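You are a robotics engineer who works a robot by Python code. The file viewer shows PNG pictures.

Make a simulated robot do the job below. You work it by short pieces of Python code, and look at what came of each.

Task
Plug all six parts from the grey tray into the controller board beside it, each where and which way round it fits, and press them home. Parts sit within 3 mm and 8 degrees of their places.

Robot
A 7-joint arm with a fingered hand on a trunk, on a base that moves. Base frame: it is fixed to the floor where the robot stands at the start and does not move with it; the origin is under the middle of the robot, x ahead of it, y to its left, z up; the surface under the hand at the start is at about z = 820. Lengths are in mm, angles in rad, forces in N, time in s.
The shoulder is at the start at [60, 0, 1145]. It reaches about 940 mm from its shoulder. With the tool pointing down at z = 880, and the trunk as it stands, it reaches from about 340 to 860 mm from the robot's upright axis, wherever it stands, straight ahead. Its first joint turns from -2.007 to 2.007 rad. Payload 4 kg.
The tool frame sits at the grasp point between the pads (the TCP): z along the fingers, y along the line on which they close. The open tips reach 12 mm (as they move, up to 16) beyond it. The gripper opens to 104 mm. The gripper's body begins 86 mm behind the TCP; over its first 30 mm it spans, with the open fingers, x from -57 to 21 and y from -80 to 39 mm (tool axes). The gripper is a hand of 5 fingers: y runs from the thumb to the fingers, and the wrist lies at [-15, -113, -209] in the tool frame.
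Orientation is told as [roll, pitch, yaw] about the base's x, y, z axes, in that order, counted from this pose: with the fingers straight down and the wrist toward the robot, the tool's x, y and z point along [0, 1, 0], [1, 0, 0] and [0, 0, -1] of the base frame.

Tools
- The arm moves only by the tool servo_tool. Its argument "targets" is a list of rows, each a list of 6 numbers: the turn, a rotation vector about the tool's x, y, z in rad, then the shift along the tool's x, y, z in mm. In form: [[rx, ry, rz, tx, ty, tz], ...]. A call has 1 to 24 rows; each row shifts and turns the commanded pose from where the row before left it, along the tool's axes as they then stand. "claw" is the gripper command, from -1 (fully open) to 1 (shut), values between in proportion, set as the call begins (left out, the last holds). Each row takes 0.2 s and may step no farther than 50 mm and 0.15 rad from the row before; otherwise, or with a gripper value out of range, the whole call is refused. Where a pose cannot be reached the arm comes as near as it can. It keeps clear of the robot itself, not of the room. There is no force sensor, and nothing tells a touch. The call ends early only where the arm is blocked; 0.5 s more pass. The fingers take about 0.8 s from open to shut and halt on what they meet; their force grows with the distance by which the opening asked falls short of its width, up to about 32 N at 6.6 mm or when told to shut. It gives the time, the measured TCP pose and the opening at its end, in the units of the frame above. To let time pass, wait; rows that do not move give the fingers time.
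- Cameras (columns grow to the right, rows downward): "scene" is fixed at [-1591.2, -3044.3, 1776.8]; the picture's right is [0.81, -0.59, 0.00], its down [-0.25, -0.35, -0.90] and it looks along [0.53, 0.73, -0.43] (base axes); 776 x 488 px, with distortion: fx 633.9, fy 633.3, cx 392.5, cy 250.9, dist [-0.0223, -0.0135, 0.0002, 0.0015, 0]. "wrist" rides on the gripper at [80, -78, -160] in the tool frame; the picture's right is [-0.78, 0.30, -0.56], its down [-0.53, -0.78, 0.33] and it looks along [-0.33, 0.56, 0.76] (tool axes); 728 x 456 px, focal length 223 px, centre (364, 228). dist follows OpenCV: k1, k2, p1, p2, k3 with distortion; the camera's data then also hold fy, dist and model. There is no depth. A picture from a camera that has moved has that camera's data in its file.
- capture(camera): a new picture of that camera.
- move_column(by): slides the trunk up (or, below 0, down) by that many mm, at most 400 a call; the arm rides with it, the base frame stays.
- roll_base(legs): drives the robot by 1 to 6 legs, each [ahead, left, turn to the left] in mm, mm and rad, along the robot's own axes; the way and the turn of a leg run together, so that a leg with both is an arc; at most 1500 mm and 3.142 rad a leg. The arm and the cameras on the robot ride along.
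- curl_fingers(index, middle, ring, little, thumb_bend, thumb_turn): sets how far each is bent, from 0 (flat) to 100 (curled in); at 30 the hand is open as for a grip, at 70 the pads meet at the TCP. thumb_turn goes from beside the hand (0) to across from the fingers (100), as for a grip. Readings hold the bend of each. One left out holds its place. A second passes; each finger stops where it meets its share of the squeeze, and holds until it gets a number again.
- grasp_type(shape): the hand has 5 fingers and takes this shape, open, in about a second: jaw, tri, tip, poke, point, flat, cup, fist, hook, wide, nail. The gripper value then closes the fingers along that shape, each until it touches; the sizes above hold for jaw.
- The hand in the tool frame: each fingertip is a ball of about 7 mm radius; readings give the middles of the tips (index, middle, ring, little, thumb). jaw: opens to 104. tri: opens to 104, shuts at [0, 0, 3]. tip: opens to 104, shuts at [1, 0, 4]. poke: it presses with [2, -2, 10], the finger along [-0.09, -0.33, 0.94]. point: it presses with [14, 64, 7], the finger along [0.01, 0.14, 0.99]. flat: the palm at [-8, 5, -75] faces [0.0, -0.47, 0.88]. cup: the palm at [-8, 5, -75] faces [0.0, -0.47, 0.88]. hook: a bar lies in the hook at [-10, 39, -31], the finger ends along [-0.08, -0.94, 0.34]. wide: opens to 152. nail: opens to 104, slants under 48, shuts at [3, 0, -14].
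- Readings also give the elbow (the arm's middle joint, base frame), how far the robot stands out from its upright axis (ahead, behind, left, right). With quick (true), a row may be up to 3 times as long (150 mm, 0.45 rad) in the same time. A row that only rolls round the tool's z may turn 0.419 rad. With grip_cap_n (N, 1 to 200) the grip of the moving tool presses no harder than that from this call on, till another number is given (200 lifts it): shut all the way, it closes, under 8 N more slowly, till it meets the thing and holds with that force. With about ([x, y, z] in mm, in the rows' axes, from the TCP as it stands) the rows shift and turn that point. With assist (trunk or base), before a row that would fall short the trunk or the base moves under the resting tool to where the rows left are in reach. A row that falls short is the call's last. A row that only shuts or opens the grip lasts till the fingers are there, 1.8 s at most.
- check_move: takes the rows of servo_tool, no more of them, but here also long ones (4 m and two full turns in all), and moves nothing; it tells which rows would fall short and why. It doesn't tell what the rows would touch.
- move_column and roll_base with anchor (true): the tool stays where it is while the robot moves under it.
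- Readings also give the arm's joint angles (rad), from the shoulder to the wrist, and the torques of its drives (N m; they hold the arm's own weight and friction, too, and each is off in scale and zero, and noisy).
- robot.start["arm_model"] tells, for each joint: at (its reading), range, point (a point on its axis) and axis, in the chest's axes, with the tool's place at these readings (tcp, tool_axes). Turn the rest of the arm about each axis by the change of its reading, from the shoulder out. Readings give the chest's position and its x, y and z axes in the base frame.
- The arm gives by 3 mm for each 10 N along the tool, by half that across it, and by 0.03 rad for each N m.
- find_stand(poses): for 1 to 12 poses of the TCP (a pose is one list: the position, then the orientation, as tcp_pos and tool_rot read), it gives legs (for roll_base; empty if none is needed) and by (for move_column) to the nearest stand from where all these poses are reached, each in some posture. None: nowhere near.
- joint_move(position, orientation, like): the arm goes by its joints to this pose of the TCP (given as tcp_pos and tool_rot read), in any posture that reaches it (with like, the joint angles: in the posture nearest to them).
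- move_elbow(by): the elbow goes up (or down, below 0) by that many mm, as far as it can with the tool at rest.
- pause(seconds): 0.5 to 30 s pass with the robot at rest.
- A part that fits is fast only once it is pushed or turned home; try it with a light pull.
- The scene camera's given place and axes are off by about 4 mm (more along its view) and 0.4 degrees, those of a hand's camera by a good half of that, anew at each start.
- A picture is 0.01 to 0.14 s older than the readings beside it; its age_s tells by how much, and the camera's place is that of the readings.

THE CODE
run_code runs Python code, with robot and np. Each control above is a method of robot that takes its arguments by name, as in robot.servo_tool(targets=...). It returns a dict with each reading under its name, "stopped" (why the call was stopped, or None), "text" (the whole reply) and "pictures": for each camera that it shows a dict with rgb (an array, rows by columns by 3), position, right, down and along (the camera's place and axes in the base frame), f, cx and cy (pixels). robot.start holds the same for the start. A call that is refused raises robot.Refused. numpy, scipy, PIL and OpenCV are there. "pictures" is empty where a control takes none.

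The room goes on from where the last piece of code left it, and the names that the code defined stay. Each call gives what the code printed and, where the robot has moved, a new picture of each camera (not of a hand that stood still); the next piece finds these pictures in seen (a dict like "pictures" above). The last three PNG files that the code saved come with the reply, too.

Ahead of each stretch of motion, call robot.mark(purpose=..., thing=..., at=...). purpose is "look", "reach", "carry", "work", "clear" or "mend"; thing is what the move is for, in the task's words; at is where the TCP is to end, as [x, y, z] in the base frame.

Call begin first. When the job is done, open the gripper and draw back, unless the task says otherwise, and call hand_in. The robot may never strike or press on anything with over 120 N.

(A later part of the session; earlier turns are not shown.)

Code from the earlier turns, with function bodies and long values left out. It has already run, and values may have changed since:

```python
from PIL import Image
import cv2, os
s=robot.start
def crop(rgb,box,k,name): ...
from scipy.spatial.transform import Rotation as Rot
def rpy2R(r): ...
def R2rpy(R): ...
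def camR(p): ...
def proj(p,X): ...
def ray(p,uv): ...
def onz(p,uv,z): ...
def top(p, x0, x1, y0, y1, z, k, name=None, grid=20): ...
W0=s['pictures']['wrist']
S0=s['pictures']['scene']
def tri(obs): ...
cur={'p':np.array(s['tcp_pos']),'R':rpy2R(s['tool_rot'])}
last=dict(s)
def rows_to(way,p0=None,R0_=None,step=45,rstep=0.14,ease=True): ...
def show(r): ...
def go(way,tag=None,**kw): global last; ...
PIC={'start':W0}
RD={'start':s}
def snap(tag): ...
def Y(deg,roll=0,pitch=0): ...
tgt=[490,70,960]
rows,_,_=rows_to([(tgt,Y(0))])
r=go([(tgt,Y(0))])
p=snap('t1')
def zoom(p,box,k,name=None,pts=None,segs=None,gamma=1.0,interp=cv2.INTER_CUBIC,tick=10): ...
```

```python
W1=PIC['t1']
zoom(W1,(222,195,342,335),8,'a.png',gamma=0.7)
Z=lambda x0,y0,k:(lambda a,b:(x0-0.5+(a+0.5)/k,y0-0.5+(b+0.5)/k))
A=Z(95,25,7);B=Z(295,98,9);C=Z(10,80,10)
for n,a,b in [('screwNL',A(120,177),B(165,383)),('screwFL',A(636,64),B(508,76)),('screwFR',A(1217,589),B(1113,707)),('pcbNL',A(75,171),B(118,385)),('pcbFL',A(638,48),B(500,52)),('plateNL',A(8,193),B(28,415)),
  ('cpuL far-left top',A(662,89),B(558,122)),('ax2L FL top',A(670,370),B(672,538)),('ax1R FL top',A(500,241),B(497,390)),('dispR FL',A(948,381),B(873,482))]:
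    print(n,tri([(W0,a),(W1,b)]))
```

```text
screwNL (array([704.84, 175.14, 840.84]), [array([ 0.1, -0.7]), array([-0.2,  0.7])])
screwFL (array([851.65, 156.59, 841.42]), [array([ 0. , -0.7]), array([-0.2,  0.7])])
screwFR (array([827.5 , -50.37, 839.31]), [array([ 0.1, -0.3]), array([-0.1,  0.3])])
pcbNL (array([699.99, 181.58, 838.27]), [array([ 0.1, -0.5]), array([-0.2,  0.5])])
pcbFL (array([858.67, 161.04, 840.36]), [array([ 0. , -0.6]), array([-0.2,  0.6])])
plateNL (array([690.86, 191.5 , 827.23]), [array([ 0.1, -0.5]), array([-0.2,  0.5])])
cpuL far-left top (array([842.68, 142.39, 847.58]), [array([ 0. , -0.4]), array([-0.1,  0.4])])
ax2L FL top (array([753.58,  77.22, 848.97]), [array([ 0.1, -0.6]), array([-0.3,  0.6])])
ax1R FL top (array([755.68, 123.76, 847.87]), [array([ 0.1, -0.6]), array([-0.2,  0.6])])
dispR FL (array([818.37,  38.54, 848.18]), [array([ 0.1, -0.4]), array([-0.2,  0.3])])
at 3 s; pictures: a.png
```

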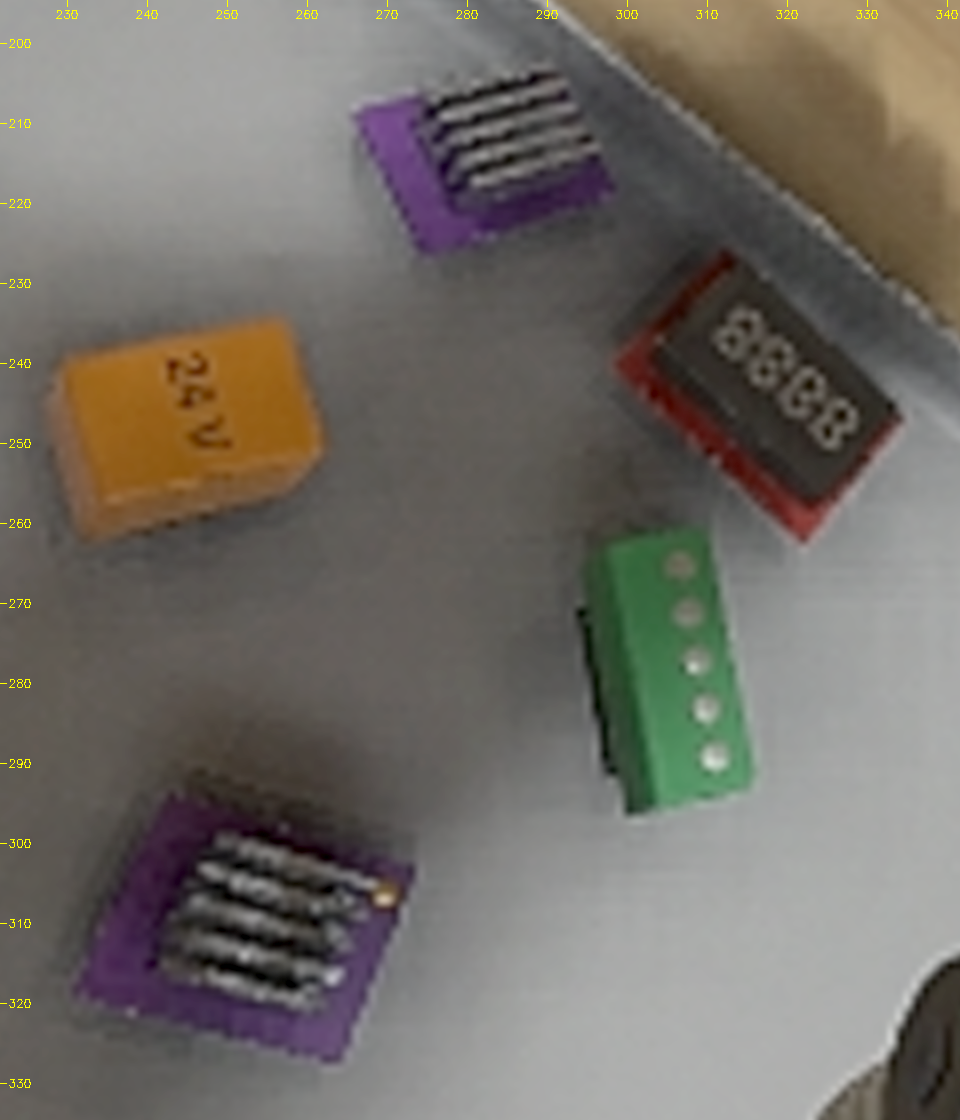

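```python
D=Z(222,195,8)
P={}
for n,a,b in [('drv NL',C(90,130),D(350,112)),('drv NR',C(160,297),D(422,255)),('drv FR',C(563,298),D(620,187)),
 ('fin NL',C(127,94),D(420,103)),('fin NR',C(175,196),D(475,188)),('fin FR',C(425,198),D(600,150)),('fin FL',C(380,98),D(548,68)),
 ('disp pcb NL',C(478,464),D(612,362)),('disp pcb NR',C(768,708),D(806,540)),('disp top FL',C(712,378),D(732,250)),('disp top FR',C(945,592),D(900,412)),
 ('term top a',C(273,587),D(605,540)),('term top b',C(465,603),D(705,527)),('term top c',C(445,864),D(757,787)),('term top d',C(243,850),D(655,805)),('term bot d',C(312,918),D(628,815)),
 ('scr1',C(390,630),D(679,565)),('scr5',C(370,827),D(714,757))]:
    P[n],e=tri([(W0,a),(W1,b)]); print(n,P[n],e)
print(onz(W1,D(65,355),858),onz(W1,D(283,317),858),onz(W1,D(325,445),858),onz(W1,D(100,500),858))
```

```text
drv NL [556.29 171.59 832.23] [array([ 0.3, -0.4]), array([-0.3,  0.5])]
drv NR [540.4  149.55 832.41] [array([ 0.5, -0.6]), array([-0.4,  0.7])]
drv FR [570.06 128.19 833.77] [array([ 0.4, -0.7]), array([-0.4,  0.8])]
fin NL [558.08 163.18 845.04] [array([ 0.2, -0.3]), array([-0.2,  0.3])]
fin NR [548.75 148.76 846.58] [array([ 0.5, -0.6]), array([-0.4,  0.7])]
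fin FR [566.12 135.5  848.44] [array([ 0.4, -0.6]), array([-0.3,  0.7])]
fin FL [575.73 149.83 847.06] [array([ 0.1, -0.2]), array([-0.1,  0.2])]
disp pcb NL [541.16 114.11 833.07] [array([ 0.4, -0.4]), array([-0.3,  0.5])]
disp pcb NR [530.25  69.46 833.55] [array([ 0.5, -0.6]), array([-0.4,  0.7])]
disp top FL [568.44 106.39 839.36] [array([ 0.4, -0.6]), array([-0.3,  0.7])]
disp top FR [556.84  65.96 841.73] [array([ 0.6, -0.8]), array([-0.4,  0.9])]
term top a [508.36 102.99 845.58] [array([ 0.7, -0.6]), array([-0.4,  0.8])]
term top b [517.97  89.92 847.25] [array([ 0.5, -0.5]), array([-0.3,  0.6])]
term top c [485.21  63.89 847.94] [array([ 0.3, -0.2]), array([-0.2,  0.3])]
term top d [475.92  77.3  846.72] [array([ 0.5, -0.4]), array([-0.3,  0.5])]
term bot d [475.88  76.42 831.63] [array([ 0.8, -0.6]), array([-0.4,  0.8])]
scr1 [509.97  91.   847.59] [array([ 0.6, -0.6]), array([-0.4,  0.8])]
scr5 [485.81  72.22 847.43] [array([ 0.7, -0.6]), array([-0.4,  0.8])]
[491.54 180.5  858.  ] [510.89 161.02 858.  ] [497.53 146.61 858.  ] [476.92 166.32 858.  ]
at 3 s; pictures: none, as the robot has not moved
```

```python
import time, scipy.ndimage as ndi
print(os.cpu_count())
def Tm(x,y,z,yaw=0,rx=0,ry=0):
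    T=np.eye(4); T[:3,:3]=Rot.from_euler('xyz',[rx,ry,yaw],degrees=True).as_matrix(); T[:3,3]=[x,y,z]; return T
def Td(v):  # mm, deg rotvec
    T=np.eye(4); T[:3,:3]=Rot.from_rotvec(np.radians(v[3:6])).as_matrix(); T[:3,3]=v[:3]; return T
def Tcam(p):
    T=np.eye(4); U,_,Vt=np.linalg.svd(camR(p).T); T[:3,:3]=U@Vt; T[:3,3]=p['position']; return T
inv=np.linalg.inv
F=223.1; CX,CY=363.5,227.5
def pj(Tco,X):
    c=np.asarray(X,float)@Tco[:3,:3].T+Tco[:3,3]
    return np.stack([CX+F*c[...,0]/c[...,2],CY+F*c[...,1]/c[...,2]],-1)
CORN=np.array([[i,j,k] for i in(0,1) for j in(0,1) for k in(0,1)])
def bx(cx,cy,lx,ly,z0,z1,lab): return (np.array([cx-lx/2,cy-ly/2,z0]),np.array([cx+lx/2,cy+ly/2,z1]),lab)
def corners(b): return b[0]+CORN*(b[1]-b[0])
SS=4
def labels(Tco,boxes,roi,ss=SS):
    x0,y0,x1,y1=roi
    us=(x0-0.5+(np.arange((x1-x0)*ss)+0.5)/ss); vs=(y0-0.5+(np.arange((y1-y0)*ss)+0.5)/ss)
    Toc=inv(Tco); o=Toc[:3,3].astype(np.float32); R=Toc[:3,:3].astype(np.float32)
    a=((us-CX)/F).astype(np.float32); b=((vs-CY)/F).astype(np.float32)
    L=np.zeros((len(vs),len(us)),np.int16); Zb=np.full(L.shape,1e9,np.float32)
    for B_ in boxes:
        uv=pj(Tco,corners(B_)); i0,j0=np.floor((uv.min(0)-[us[0],vs[0]])*ss).astype(int); i1,j1=np.ceil((uv.max(0)-[us[0],vs[0]])*ss).astype(int)+1
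        i0=max(i0,0);j0=max(j0,0);i1=min(i1,len(us));j1=min(j1,len(vs))
        if i1<=i0 or j1<=j0: continue
        tn=[];tf=None
        for k in range(3):
            d=1/(R[k,0]*a[None,i0:i1]+(R[k,1]*b[j0:j1,None]+R[k,2])+1e-12)
            t1=np.float32(B_[0][k]-o[k])*d; t2=np.float32(B_[1][k]-o[k])*d
            tn.append(np.minimum(t1,t2)); m=np.maximum(t1,t2); tf=m if tf is None else np.minimum(tf,m)
        t=np.maximum(np.maximum(tn[0],tn[1]),tn[2]); zb=Zb[j0:j1,i0:i1]
        hit=(t<tf)&(t<zb)
        lab=B_[2]; lab=(lab,lab,lab) if np.isscalar(lab) else lab
        f=np.where(t==tn[2],lab[2],np.where(t==tn[0],lab[0],lab[1]))
        zb[hit]=t[hit]; L[j0:j1,i0:i1][hit]=f[hit]
    return L
BL=0.45
def cover(Tco,boxes,roi,n,ss=SS):
    L=labels(Tco,boxes,roi,ss); h,w=roi[3]-roi[1],roi[2]-roi[0]
    idx=(np.arange(h*ss)[:,None]//ss*w+np.arange(w*ss)[None]//ss)*n+L
    Cv=np.bincount(idx.ravel(),minlength=h*w*n).reshape(h,w,n).astype(np.float32)/ss**2
    return cv2.GaussianBlur(Cv,(3,3),BL).reshape(h,w,n)
class View:
    """one patch of one picture, compared with a model of boxes"""
    def __init__(s,pic,Tco,boxes,n,mask=None,pad=3,roi_boxes=None,gain=1.):
        uv=np.concatenate([pj(Tco,corners(b)) for b in (roi_boxes or boxes)])
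        lo=np.maximum(np.floor(uv.min(0)-pad-2),0).astype(int); hi=np.minimum(np.ceil(uv.max(0)+pad+3),[728,456]).astype(int)
        s.ok=(hi-lo).min()>4; s.n=n; s.pic=pic; s.gain=gain
        if not s.ok: return
        s.roi=(lo[0],lo[1],hi[0],hi[1]); s.I=pic['rgb'][lo[1]:hi[1],lo[0]:hi[0]].astype(np.float32)
        fg=cover(Tco,roi_boxes or boxes,s.roi,n)[...,0]<0.7
        m=ndi.distance_transform_edt(~fg)<=pad
        if mask is not None: m&=~mask[lo[1]:hi[1],lo[0]:hi[0]]
        s.m=m; s.y=s.I[m]; s.w=np.ones(len(s.y),np.float32); s.ok=m.sum()>40
        vv,uu=np.nonzero(m); s.uv=np.stack([uu/m.shape[1]-.5,vv/m.shape[0]-.5],1)
    def design(s,Tco,boxes):
        Cv=cover(Tco,boxes,s.roi,s.n)[s.m]; return np.concatenate([Cv,Cv[:,:1]*s.uv],1).astype(float)
    def res(s,Tco,boxes,refit=False):
        A=s.design(Tco,boxes)
        for it in range(3 if refit else 1):
            Aw=A*s.w[:,None]**2
            s.col=np.linalg.solve(Aw.T@A+0.02*np.eye(A.shape[1]),Aw.T@s.y+0.02*np.r_[np.ones(s.n),0,0][:,None]*s.y.mean(0))
            r=A@s.col-s.y
            if refit:
                e=np.linalg.norm(r,axis=1); s.sig=max(8,1.5*np.median(e)); s.w=(1/np.sqrt(1+(e/(2*s.sig))**2)).astype(np.float32)
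        s.A=A
        return (r*s.w[:,None]).ravel()/s.sig*s.gain
    def pair(s,k=8):
        o=s.I.copy(); o[s.m]=s.A@s.col; d=np.zeros_like(o)+128; d[s.m]=128+(s.y-s.A@s.col)*1.5
        im=np.clip(np.concatenate([s.I,o,d],1),0,255)
        return cv2.resize((255*(im/255)**0.75).astype(np.uint8),None,fx=k,fy=k,interpolation=cv2.INTER_CUBIC)
def fit(par,free,terms,priors={},iters=8,verbose=False):
    """par: dict; free: {name: step}; terms: list of (View, fn(par)->(Tco,boxes), names or None); priors {name:(mu,sd)}"""
    names=list(free); par=dict(par); N=len(names)
    for it in range(iters):
        H=np.zeros((N,N)); g=np.zeros(N); c=0
        for V,fn,dep in terms:
            r=V.res(*fn(par),refit=True); c+=r@r
            ids=[i for i,n in enumerate(names) if dep is None or n in dep]; J=[]
            for i in ids:
                n=names[i]; h=free[n]
                J.append((V.res(*fn({**par,n:par[n]+h}))-V.res(*fn({**par,n:par[n]-h})))/(2*h))
            if J:
                J=np.array(J)*0.35; H[np.ix_(ids,ids)]+=J@J.T; g[ids]+=J@r*0.35
        for i,n in enumerate(names):
            if n in priors: mu,sd=priors[n]; H[i,i]+=1/sd**2; g[i]+=(par[n]-mu)/sd**2
        st=np.array([free[n] for n in names])
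        d=-np.linalg.solve(H+np.diag(0.02/st**2),g); mx=np.abs(d/st).max(); d*=min(1.3,5/mx)
        for n,x in zip(names,d): par[n]+=x
        if verbose: print(it,round(c),round(mx,2))
        if mx<0.06: break
    for V,fn,dep in terms: V.res(*fn(par),refit=True)
    sd=dict(zip(names,np.sqrt(np.diag(inv(H+np.diag(1e-4/st**2))))))
    return par,sd
def rep(par,sd): print(', '.join('%s %.2f±%.2f'%(n,par[n],sd[n]) for n in sd))
def stack(ims,name,W=1500):
    rows=[];row=[];w=0
    for im in ims:
        if w+im.shape[1]>W and row: rows.append(row);row=[];w=0
        row.append(im);w+=im.shape[1]+6
    rows.append(row); H=sum(max(i.shape[0] for i in r)+6 for r in rows); W=max(sum(i.shape[1]+6 for i in r) for r in rows)
    o=np.zeros((H,W,3),np.uint8);y=0
    for r in rows:
        x=0
        for i in r: o[y:y+i.shape[0],x:x+i.shape[1]]=i; x+=i.shape[1]+6
        y+=max(i.shape[0] for i in r)+6
    Image.fromarray(o).save(name)
# top views in board axes
def topT(p,T,x0,x1,y0,y1,z,k,Tc=None,grid=10,gamma=1):
    xs=x1-(np.arange(int((x1-x0)*k))+.5)/k; ys=y1-(np.arange(int((y1-y0)*k))+.5)/k
    Yy,Xx=np.meshgrid(ys,xs); uv=pj(inv(Tcam(p) if Tc is None else Tc)@T,np.stack([Xx,Yy,np.full_like(Xx,z)],-1)).astype(np.float32)
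    im=cv2.remap(p['rgb'],uv[...,0],uv[...,1],cv2.INTER_CUBIC)
    if gamma!=1: im=(255*(im/255.)**gamma).astype(np.uint8)
    for x in np.arange(np.ceil(x0/grid)*grid,x1,grid):
        r=int((x1-x)*k); cv2.line(im,(0,r),(8,r),(255,255,0),1); cv2.putText(im,'%d'%x,(10,r+4),0,0.36,(255,255,0),1)
    for y in np.arange(np.ceil(y0/grid)*grid,y1,grid):
        c=int((y1-y)*k); cv2.line(im,(c,0),(c,8),(255,255,0),1); cv2.putText(im,'%d'%y,(c-10,20),0,0.36,(255,255,0),1)
    return im
TB=Tm(766,62.5,848,-6.9)
Image.fromarray(topT(W0,TB,-90,90,-120,120,0,5)).save('a.png')
Image.fromarray(topT(W1,TB,-90,90,-120,120,0,5)).save('b.png')
```

```text
2
at 3 s; pictures: a.png, b.png
```

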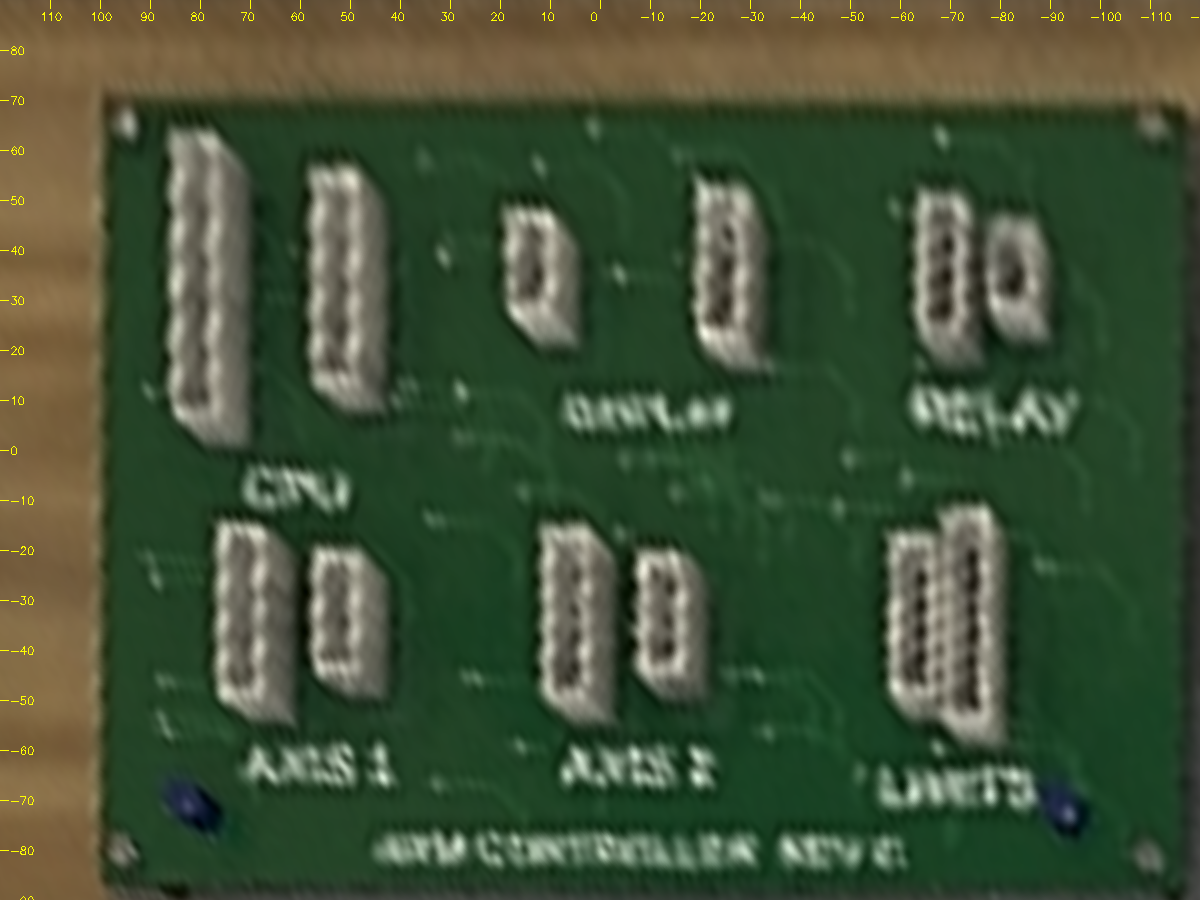

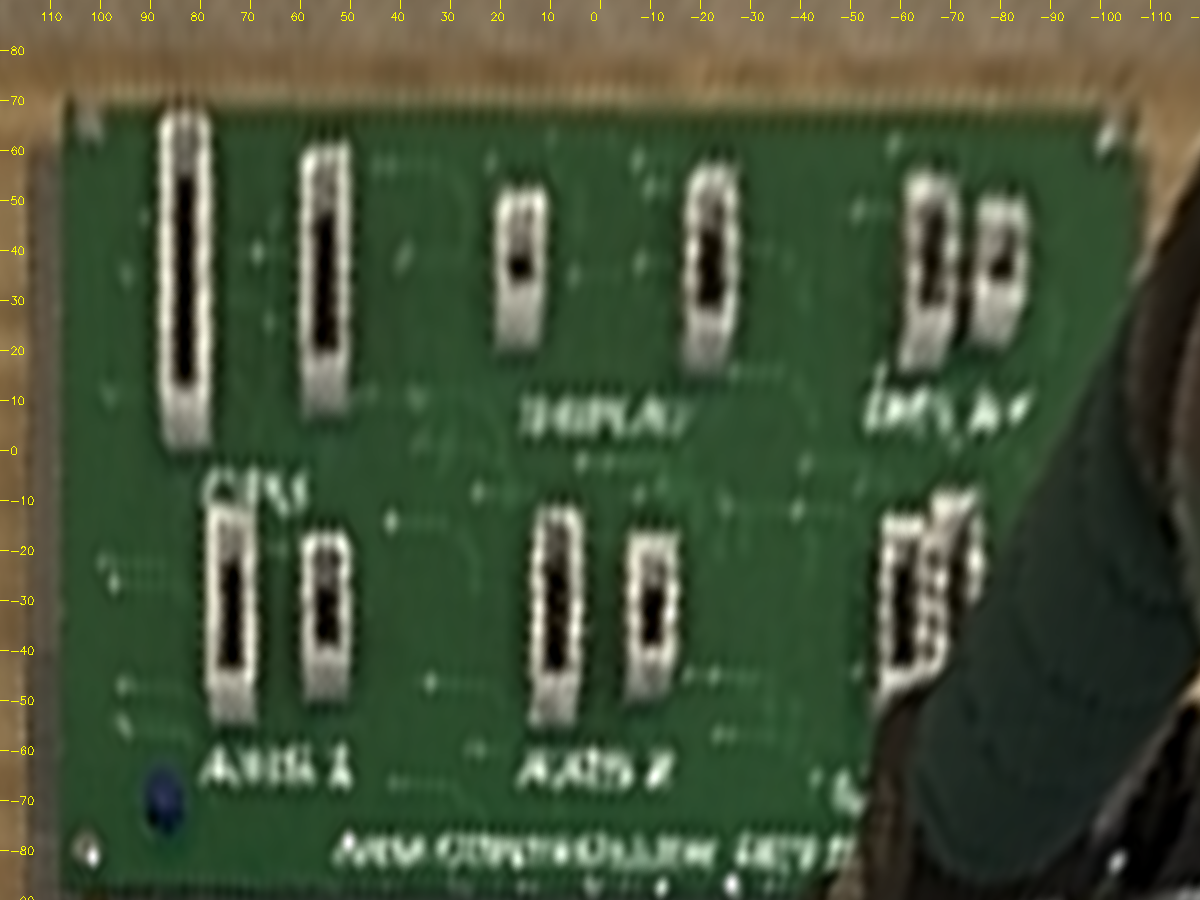

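```python
def chk(way):
    rows,_,_=rows_to(way,step=1000,rstep=1.0); t=robot.check_move(targets=rows)['text']; print(t)
chk([([497,83.5,890],Y(-52)),([497,83.5,840],Y(-52)),([497,83.5,890],Y(-52)),([725,1,890],Y(-96.9)),([725,1,850],Y(-96.9))])
chk([([808,126,890],Y(-6.9)),([808,126,845],Y(-6.9))])
chk([([808,126,890],Y(-96.9)),([808,126,845],Y(-96.9))])
chk([([795,-15,890],Y(-96.9)),([795,-15,845],Y(-96.9))])
chk([([425,215,890],Y(156)),([425,215,830],Y(156))])
chk([([425,215,890],Y(-100)),([425,215,890],Y(-204)),([425,215,830],Y(-204))])
```

```text
every row is in reach
fingertips at the last pose, as now bent (base frame): [[724.0, -57.0, 848.0], [707.0, -56.0, 847.0], [691.0, -54.0, 851.0], [676.0, -50.0, 870.0], [733.0, 60.0, 849.0]]
every row is in reach
fingertips at the last pose, as now bent (base frame): [[867.0, 125.0, 843.0], [866.0, 108.0, 842.0], [864.0, 91.0, 846.0], [860.0, 76.0, 865.0], [750.0, 133.0, 844.0]]
would fall short: row 2, 3 (row 2: joint 4 at its end (1 is at the shoulder); short by 55.0 mm and 0.279 rad; no clear posture reaches the last pose from here; it does with the base 200.0 mm ahead and 0.0 to the left; with assist the robot looks for a place from which the rows are in reach)
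fingertips at the last pose, as now bent (base frame): [[807.0, 68.0, 843.0], [790.0, 69.0, 842.0], [774.0, 71.0, 846.0], [759.0, 75.0, 865.0], [816.0, 185.0, 844.0]]
would fall short: row 2, 3 (row 2: joint 4 at its end (1 is at the shoulder); short by 27.0 mm and 0.14 rad; no clear posture reaches the last pose from here; it does with the base 100.0 mm ahead and 0.0 to the left; it does with the tool turned by [0.332, -0.419, 0.0] rad about the base axes; with assist the robot looks for a place from which the rows are in reach)
fingertips at the last pose, as now bent (base frame): [[794.0, -73.0, 843.0], [777.0, -72.0, 842.0], [761.0, -70.0, 846.0], [746.0, -67.0, 865.0], [802.0, 43.0, 844.0]]
every row is in reach
fingertips at the last pose, as now bent (base frame): [[370.0, 233.0, 826.0], [376.0, 249.0, 825.0], [383.0, 264.0, 829.0], [391.0, 277.0, 848.0], [479.0, 191.0, 828.0]]
every row is in reach
fingertips at the last pose, as now bent (base frame): [[370.0, 233.0, 826.0], [376.0, 249.0, 825.0], [383.0, 265.0, 829.0], [391.0, 277.0, 848.0], [479.0, 191.0, 828.0]]
at 3 s; pictures: scene, wrist
```

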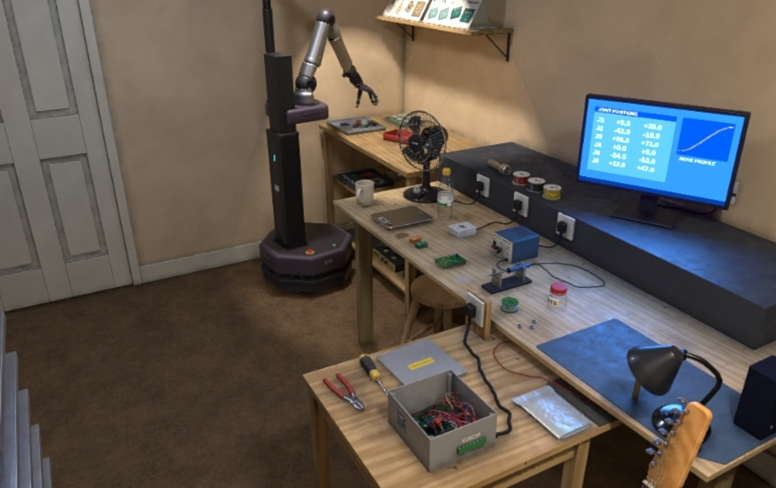

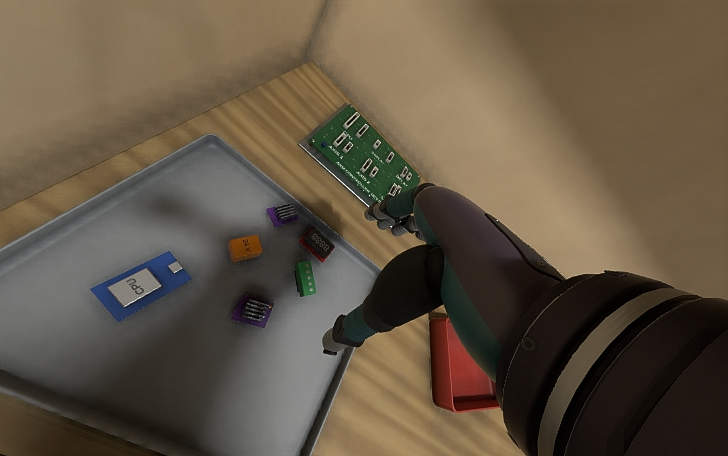

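```python
robot.mark(purpose='reach',thing='green terminal block (LIMITS)',at=[497,83.5,838])
r=robot.grasp_type(shape='tri'); show(r)
cl=lambda w: float(1-2*w/104)
r=go([([497,83.5,885],Y(-52))],claw=cl(34),step=20)
p=snap('t2'); RD['t2']=r
zoom(p,(250,190,450,370),6,'a.png',gamma=0.7)
```

```text
{'stopped': None, 'clock': 4.0, 'tcp_pos': [486.9, 72.2, 961.8], 'tool_rot': [0.0, 0.004, 0.0], 'gripper_width': 101.8, 'fingertips': [[9.0, 57.9, 2.7], [-9.0, 58.8, 4.5], [-24.5, -8.2, -50.7], [-36.2, -9.1, -54.9], [0.2, -58.7, 2.0]], 'bend': [31.0, 30.0, 92.0, 92.0, 30.0, 97.0], 'joint angles': [0.028, 0.4, 0.232, 2.192, 1.136, -0.202, -1.033], 'elbow': [193.7, -4.7, 1467.5], 'chest position': [2.0, 2.2, 1144.8]}
{'stopped': None, 'clock': 6.0, 'tcp_pos': [497.8, 84.9, 885.0], 'tool_rot': [0.006, -0.001, -0.907], 'gripper_width': 33.2, 'fingertips': [[7.4, 23.7, 3.8], [-8.5, 24.1, 4.6], [-25.0, -7.2, -55.8], [-35.5, -7.4, -62.3], [-0.9, -24.1, 3.0]], 'bend': [57.0, 57.0, 95.0, 96.0, 58.0, 100.0], 'joint angles': [-0.216, 0.74, 0.257, 1.955, 1.798, -0.817, -0.689], 'elbow': [292.0, 50.1, 1402.1], 'chest position': [2.4, 2.5, 1144.8]}
err [ 0.8  1.4 -0. ] [ 2.91 -5.34  0.57]
at 6 s; pictures: scene, wrist, a.png
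```

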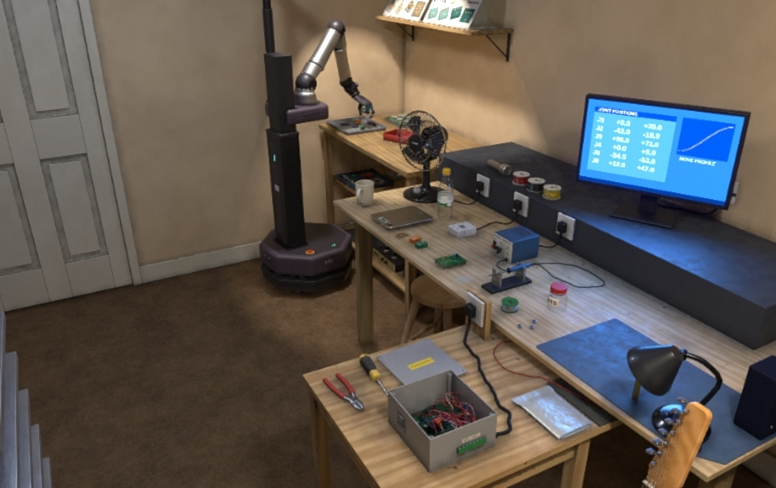

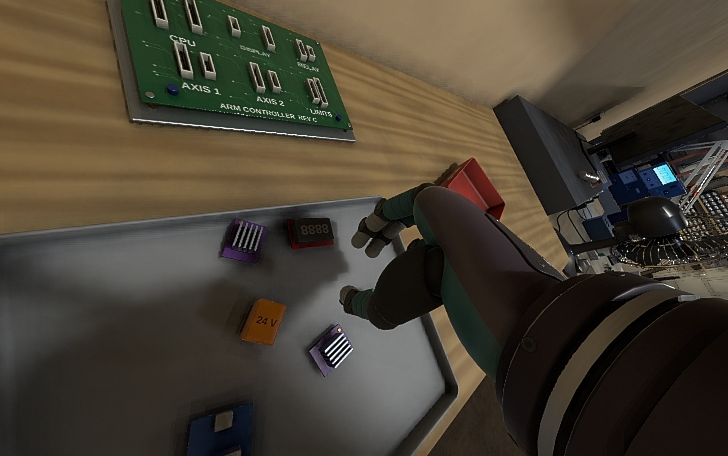

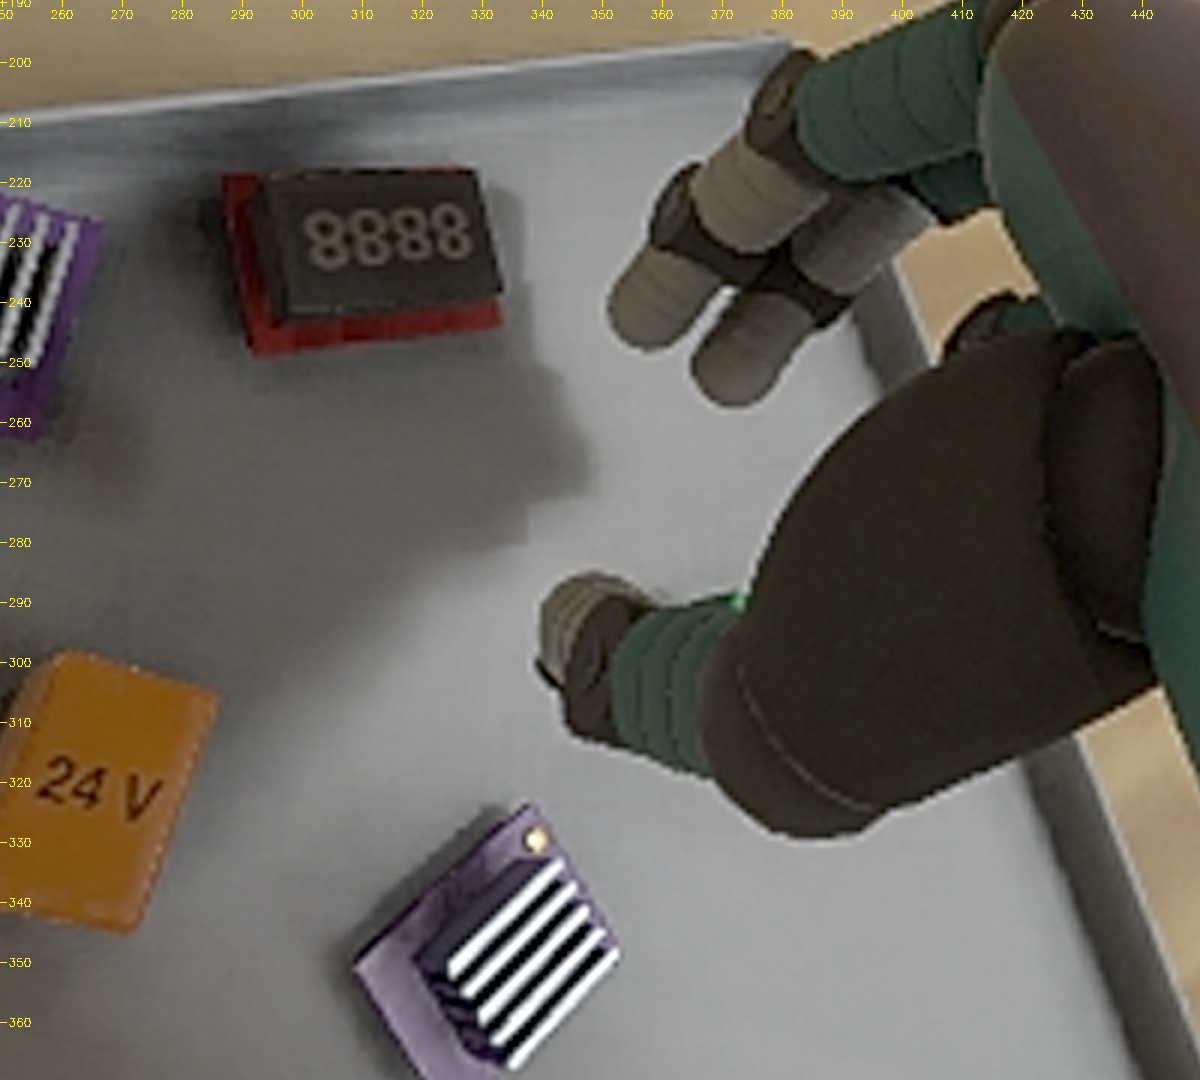

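```python
RD['t1']={'tcp_pos':[487.1,72.1,961.8],'tool_rot':[0,0.004,0]}
def Ttool(r):
    T=np.eye(4); T[:3,:3]=rpy2R(r['tool_rot']); T[:3,3]=r['tcp_pos']; return T
for k in ['start','t1','t2']:
    T=inv(Ttool(RD[k]))@Tcam(PIC[k]); print(k,T[:3,3],np.degrees(Rot.from_matrix(T[:3,:3]).as_rotvec()))
print(seen['wrist']['position'],PIC['t2']['position'],np.abs(seen['wrist']['rgb'].astype(int)-PIC['t2']['rgb']).mean())
for i in range(3):
    q=robot.capture(camera='wrist')['pictures']['wrist']; print(q['position'],q['along'].tolist(),q['right'].tolist(),np.abs(q['rgb'].astype(int)-PIC['t2']['rgb']).mean())
ft=np.array(RD['t2']['fingertips']); print(pj(inv(Tcam(PIC['t2']))@Ttool(RD['t2']),ft))
zoom(PIC['t2'],(105,0,365,145),5.5,'a.png');
```

```text
start [  81.    -78.04 -159.19] [-38.63  38.71 143.62]
t1 [  82.4   -76.95 -161.39] [-38.54  38.77 143.58]
t2 [  80.37  -79.28 -160.3 ] [-38.45  38.55 143.67]
[ 511.4  196.4 1045.7] [ 511.4  196.4 1045.7] 4.031509061114324
[ 511.4  196.4 1045.7] [0.0849, -0.6405, -0.7633] [-0.4328, -0.7137, 0.5508] 1.1598899090675407
[ 511.4  196.4 1045.7] [0.0849, -0.6405, -0.7633] [-0.4328, -0.7137, 0.5508] 5.663247662425294
[ 511.4  196.4 1045.7] [0.0849, -0.6405, -0.7633] [-0.4328, -0.7137, 0.5508] 3.9982126791337316
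[[359.3  242.37]
 [372.04 250.81]
 [428.73 278.24]
 [446.46 284.  ]
 [349.84 294.96]]
at 6 s; pictures: a.png
```

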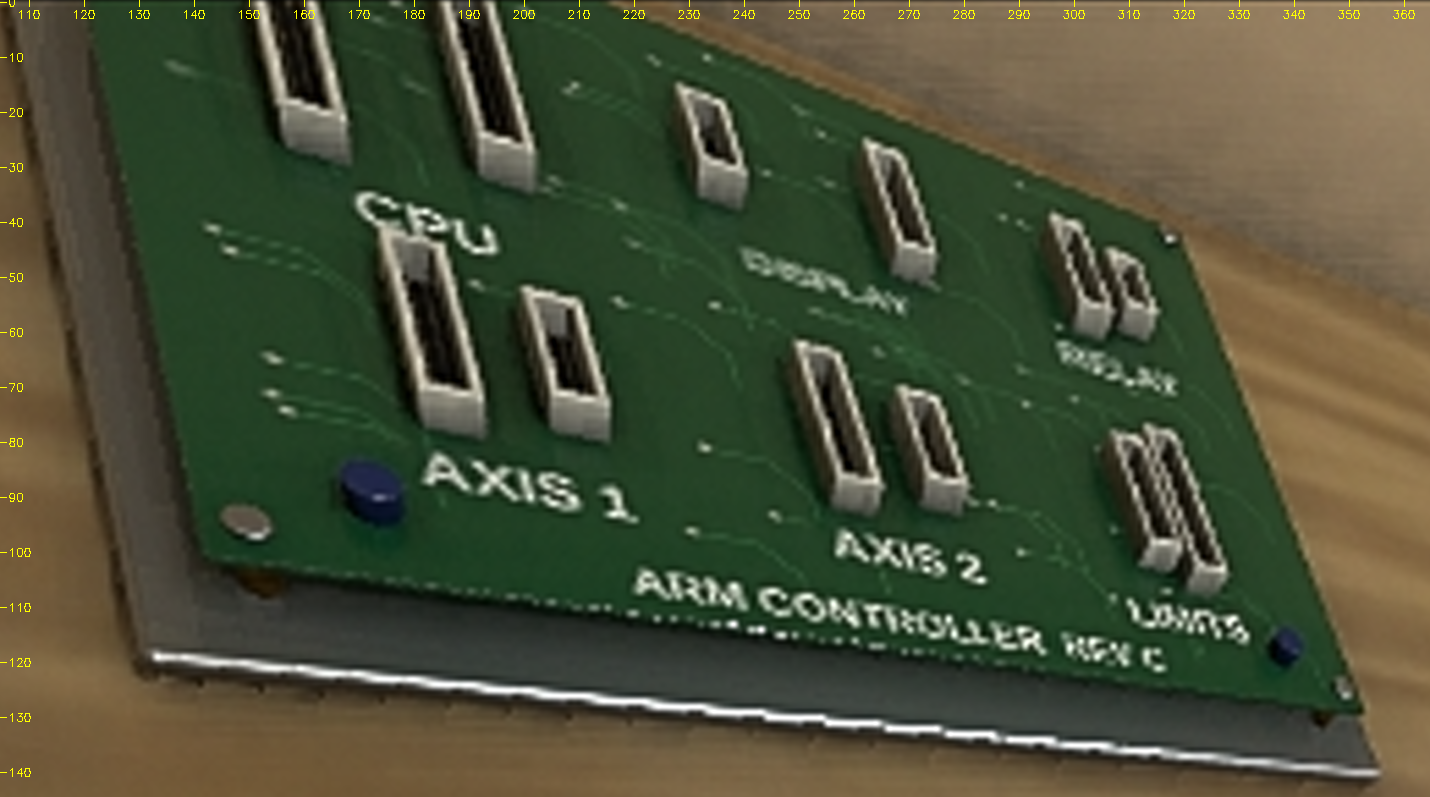

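```python
def snap(tag,n=5):
    ps=[robot.capture(camera='wrist')['pictures']['wrist'] for i in range(n)]
    p=dict(ps[0]); p['rgb']=np.round(np.mean([q['rgb'] for q in ps],0)).astype(np.uint8)
    PIC[tag]=p; RD[tag]={k:v for k,v in last.items() if k!='pictures'}; RD[tag]['cmd']=(cur['p'].copy(),cur['R'].copy()); return p
snap('t2')
def polymask(*polys):
    m=np.zeros((456,728),np.uint8)
    for pl in polys: cv2.fillPoly(m,[np.round(np.array(pl)).astype(np.int32)],1)
    return m>0
PALM=[(412,200),(420,182),(445,182),(728,280),(728,456),(500,456),(490,380),(450,335),(438,308),(400,328),(380,333),(364,320),(365,300),(372,288),(380,268),(400,248),(422,240)]
MASK={'start':polymask(PALM,[(362,208),(385,193),(425,180),(425,242),(390,238),(362,220)],[(319,335),(335,315),(372,295),(378,335),(335,358),(320,356)])}
MASK['t1']=MASK['start']
MASK['t2']=polymask(PALM,[(348,238),(360,214),(380,195),(425,180),(425,242),(395,248),(375,260),(350,250)],[(337,288),(348,282),(375,286),(372,323),(340,314)])
SOCK={'cpu':(37,68.2,28,57,44),'disp':(38,-4.2,38,21,30),'relay':(38,-74.5,14,30,20),'ax1':(-31,63.4,19,36,26),'ax2':(-31.5,-1.4,19,36,26),'lim':(-31.5,-66.5,10,32,42)}
G={'bx':766,'by':62.5,'bz':848,'byaw':-6.9,'sw':10,'st':1.8,'sh':8.5}
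for k,v in SOCK.items():
    for n,x in zip(['x','y','s','l1','l2'],v): G[k+'_'+n]=x
def sockboxes(g,k):
    o=[]
    for sg,l in((1,g[k+'_l1']),(-1,g[k+'_l2'])):
        x=g[k+'_x'];y=g[k+'_y']+sg*g[k+'_s']/2;w=g['sw'];t=g['st'];h=g['sh']
        o+=[bx(x,y+(w-t)/2,l,t,-h,0,(2,3,1)),bx(x,y-(w-t)/2,l,t,-h,0,(2,3,1)),bx(x+(l-t)/2,y,t,w,-h,0,(2,3,1)),bx(x-(l-t)/2,y,t,w,-h,0,(2,3,1)),bx(x,y,l-t,w-t,-h,-h+0.6,4)]
    return o
def TBof(g): return Tm(g['bx'],g['by'],g['bz'],g['byaw'])
# parts: origin at the underside of the body
G.update(term_L=42,term_W=16,term_H=16,bh=7.5,bw=4,pt=1.6,
 dp_L=28,dp_W=46,dp_l=21,dp_w=42,dp_h=7, dv_L=36,dv_W=28,dv_l=22,dv_w=18,dv_h=14,
 rl_L=28,rl_W=20,rl_H=26, cp_L=57,cp_W=35,cp_l=27,cp_w=22,cp_h=3,cp_o=7, tz=831.5)
def blades(g,s,l1,l2,lab): return [bx(0,s/2,l1,g['bw'],-g['bh'],0,lab),bx(0,-s/2,l2,g['bw'],-g['bh'],0,lab)]
def partboxes(g,k):
    t=g['pt']
    if k=='term':
        H=g['term_H']; return [bx(0,0,g['term_L'],g['term_W'],0,H,(2,3,1))]+blades(g,10,26,36,4)+[bx(i*7.6,-2.6,3.5,3.5,H,H+.3,5) for i in range(-2,3)]
    if k=='disp':
        h=t+g['dp_h']; return [bx(0,0,g['dp_L'],g['dp_W'],0,t,(2,2,1)),bx(0,0,g['dp_l'],g['dp_w'],t,h,(5,6,3)),bx(0,0,11,30,h,h+.05,7)]+blades(g,38,14,24,4)
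    if k[:3]=='drv':
        h=t+g['dv_h']; w=g['dv_w']
        return [bx(0,0,g['dv_L'],g['dv_W'],0,t,(2,2,1)),bx(0,0,g['dv_l'],w,t,t+2.5,(5,6,7)),bx(14.5,10.5,2.5,2.5,t,t+1.5,8)]+[bx(0,i*(w-1.6)/4,g['dv_l'],1.6,t,h,(5,6,3)) for i in range(-2,3)]+blades(g,19,30,20,4)
    if k=='relay':
        H=g['rl_H']; return [bx(0,0,g['rl_L'],g['rl_W'],0,H,(2,3,1)),bx(0,0,6,15,H,H+.05,5)]+blades(g,14,24,14,4)
    if k=='cpu':
        h=t+g['cp_h']; return [bx(0,0,g['cp_L'],g['cp_W'],0,t,(2,2,1)),bx(-g['cp_o'],0,g['cp_l'],g['cp_w'],t,h,(5,6,3)),bx(-g['cp_o'],0,7,16,h,h+.05,7),bx(g['cp_L']/2-3.5,0,8,9,t,t+3,(5,6,8))]+blades(g,28,44,44,4)
NL=9
for k,v in {'term':(497,83.5,37.9),'disp':(549,88.5,-14.5),'drv1':(563,150,-35.5),'drv2':(440,118,-84),'relay':(494,163.5,-44),'cpu':(425,215,-24)}.items():
    for n,x in zip(['X','Y','A'],v): G[k+n]=x
AX=['x','y','z','a','b','c']
for a in AX: G['m'+a]=0
def addview(g,t):
    for a in AX: g[t+a]=0
def TC(g,t):
    T=Tcam(PIC[t]); T=T@Td([g['m'+a] for a in AX]); D_=Td([g[t+a] for a in AX])
    o=np.eye(4); o[:3,:3]=D_[:3,:3]@T[:3,:3]; o[:3,3]=T[:3,3]+D_[:3,3]; return o
def TP(g,k): return Tm(g[k+'X'],g[k+'Y'],g['tz'],g[k+'A'])
for t in ['start','t1','t2']: addview(G,t)
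EDG=[(i,j) for i in range(8) for j in range(i) if np.abs(CORN[i]-CORN[j]).sum()==1]
def wire(Tco,boxes,col=(0,255,255)):
    o=[]
    for b in boxes:
        uv=pj(Tco,corners(b)); o+=[(uv[i],uv[j],col) for i,j in EDG]
    return o
def ov(g,t,k,kk=7,R=32,nb=2):
    Tco=inv(TC(g,t))@TP(g,k); c=pj(Tco,[0,0,6]); return zoom(PIC[t],(c[0]-R,c[1]-R,c[0]+R,c[1]+R),kk,segs=wire(Tco,partboxes(g,k)[:nb]),gamma=.7)
VIS={'start':['term','disp','drv1'],'t1':['term','disp','drv1','drv2','relay','cpu'],'t2':['disp','drv1','drv2','relay','cpu']}
stack([ov(G,t,k,5,36) for t in VIS for k in VIS[t]],'a.png')
```

```text
at 6 s; pictures: a.png
```

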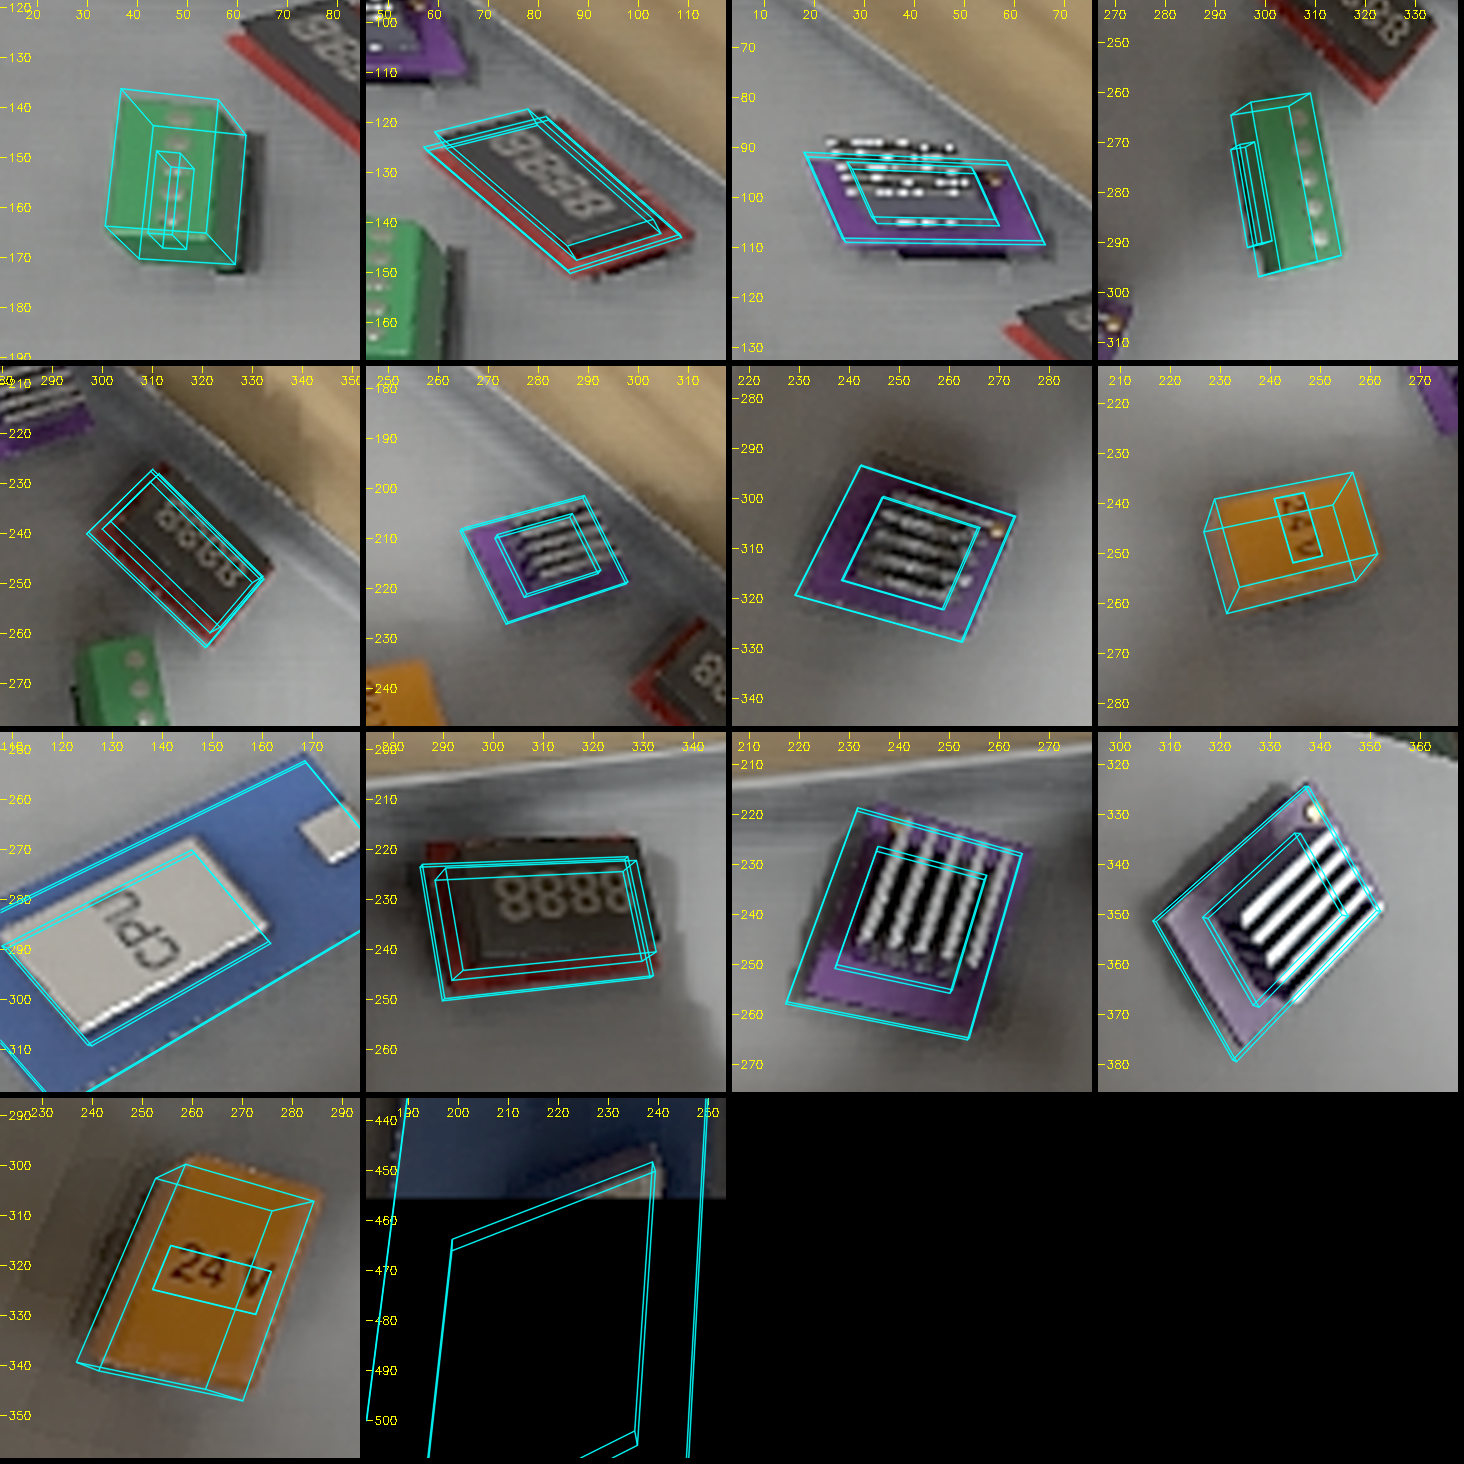

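```python
CM=np.array([[.2,.2,.2],[1,-1,0],[-.5,-.5,1]],np.float32)
class CView(View):
    def __init__(s,*a,**k):
        View.__init__(s,*a,**k)
        if s.ok: s.y=s.y@CM.T
    def pair(s,k=8):
        y,c=s.y,s.col; Ci=inv(CM).T; s.y=y@Ci; s.col=c@Ci; o=View.pair(s,k); s.y,s.col=y,c; return o
def logT(T): return np.r_[T[:3,3],np.degrees(Rot.from_matrix(T[:3,:3]).as_rotvec())]
def flat(b): return np.concatenate([np.r_[x[0],x[1]] for x in b])
def fit(par,free,terms,priors={},iters=8,verbose=False,extra=None):
    names=list(free); par=dict(par); N=len(names); st=np.array([free[n] for n in names])
    for it in range(iters):
        H=np.zeros((N,N)); g=np.zeros(N); c=0
        for V,fn in terms:
            T0,b0=fn(par); f0=flat(b0); r=V.res(T0,b0,refit=True); c+=r@r
            ctr=np.eye(4); ctr[:3,3]=np.mean([corners(b).mean(0) for b in b0],0); Tc=T0@ctr; Ti=inv(Tc); J6=None
            ids=[];J=[]
            for i,n in enumerate(names):
                h=free[n]; T1,b1=fn({**par,n:par[n]+h})
                if np.abs(flat(b1)-f0).max()>1e-9:
                    J.append((V.res(T1,b1)-V.res(*fn({**par,n:par[n]-h})))/(2*h)); ids.append(i)
                elif np.abs(T1-T0).max()>1e-9:
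                    if J6 is None:
                        # steps in camera-aligned axes about the model's middle
                        Ca=np.eye(4); Ca[:3,3]=Tc[:3,3]; d=Ca[:3,3]/np.linalg.norm(Ca[:3,3]); e1=np.cross([0,1,0],d); e1/=np.linalg.norm(e1); Ca[:3,:3]=np.array([e1,np.cross(d,e1),d]).T
                        Ci=inv(Ca); sc=Ca[2,3]/200; hs=np.array([.3*sc,.3*sc,2.5*sc,1.2*sc,1.2*sc,.9*sc]); J6=[]
                        for k in range(6):
                            v=np.zeros(6); v[k]=hs[k]
                            J6.append((V.res(Ca@Td(v)@Ci@T0,b0)-V.res(Ca@Td(-v)@Ci@T0,b0))/(2*hs[k]))
                        J6=np.array(J6)
                    J.append(logT(Ci@T1@inv(T0)@Ca)/h@J6); ids.append(i)
            if J:
                J=np.array(J)*0.35; H[np.ix_(ids,ids)]+=J@J.T; g[ids]+=J@r*0.35
        if extra:
            r=extra(par); J=np.array([(extra({**par,n:par[n]+free[n]*.1})-r)/(free[n]*.1) for n in names]); H+=J@J.T; g+=J@r
        for i,n in enumerate(names):
            if n in priors: mu,sd=priors[n]; H[i,i]+=1/sd**2; g[i]+=(par[n]-mu)/sd**2
        d=-np.linalg.solve(H+np.diag(0.02/st**2),g); mx=np.abs(d/st).max(); d*=min(1.2,6/mx)
        for n,x in zip(names,d): par[n]+=x
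        if verbose: print(it,round(c),round(mx,2),end=' | ')
        if mx<0.08: break
    for V,fn in terms: V.res(*fn(par),refit=True)
    sd=dict(zip(names,np.sqrt(np.diag(inv(H+np.diag(1e-4/st**2))))))
    return par,sd
def sockterm(g,t,k):
    fn=lambda g:(inv(TC(g,t))@TBof(g),sockboxes(g,k))
    T,b=fn(g)
    if (T@[g[k+'_x'],g[k+'_y'],0,1])[2]<60: return None
    V=View(PIC[t],T,b,5,MASK.get(t),pad=2); V.name=(t,k); return (V,fn) if V.ok else None
def partterm(g,t,k):
    fn=lambda g:(inv(TC(g,t))@TP(g,k),partboxes(g,k))
    V=CView(PIC[t],*fn(g),NL,MASK.get(t),pad=3); V.name=(t,k); return (V,fn) if V.ok else None
SV={t:list(SOCK) for t in VIS}
def allterms(g): return [x for x in [sockterm(g,t,k) for t in SV for k in SV[t]]+[partterm(g,t,k) for t in VIS for k in VIS[t]] if x]
def campri(ts):
    fr={};pr={}
    for a in AX:
        lin=a in 'xyz'; fr['m'+a]=.4 if lin else .1; pr['m'+a]=(0,2.2 if lin else .25)
        for t in ts: fr[t+a]=.4 if lin else .1; pr[t+a]=(0,.8 if lin else .12)
    return fr,pr
fr,pr=campri(VIS)
fr.update(bx=.4,by=.4,bz=.4,byaw=.2,tz=.4)
for k in VIS['t1']: fr.update({k+'X':.4,k+'Y':.4,k+'A':.8})
G['dispX']+=2
t0=time.time(); G,sd=fit(G,fr,allterms(G),pr,iters=6,verbose=True); print(time.time()-t0); rep(G,sd)
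```

```text
0 24379 1.62 | 1 24267 0.93 | 2 24022 0.9 | 3 23875 0.82 | 4 23991 0.83 | 5 23881 0.59 | 21.064562797546387
mx 0.44±1.54, startx -0.13±0.73, t1x 0.27±0.69, t2x -0.22±0.75, my 0.45±1.27, starty 0.18±0.64, t1y -0.10±0.64, t2y 0.02±0.75, mz 0.19±1.82, startz 0.46±0.65, t1z -0.56±0.54, t2z 0.10±0.53, ma 0.14±0.12, starta 0.02±0.08, t1a -0.11±0.09, t2a 0.02±0.08, mb 0.11±0.09, startb -0.13±0.08, t1b 0.12±0.08, t2b -0.07±0.08, mc -0.05±0.13, startc -0.04±0.08, t1c -0.03±0.07, t2c 0.09±0.07, bx 767.57±1.15, by 61.89±1.17, bz 848.56±2.27, byaw -6.59±0.17, tz 832.53±2.26, termX 497.17±1.13, termY 81.30±1.12, termA 38.34±0.30, dispX 550.61±1.13, dispY 86.40±1.09, dispA -12.94±0.34, drv1X 563.56±1.17, drv1Y 148.11±1.09, drv1A -35.63±0.42, drv2X 440.84±1.14, drv2Y 115.99±1.17, drv2A -82.50±0.26, relayX 494.04±1.16, relayY 161.37±1.11, relayA -44.11±0.29, cpuX 425.94±1.22, cpuY 214.22±1.19, cpuA -24.96±0.21
at 6 s; pictures: none, as the robot has not moved
```

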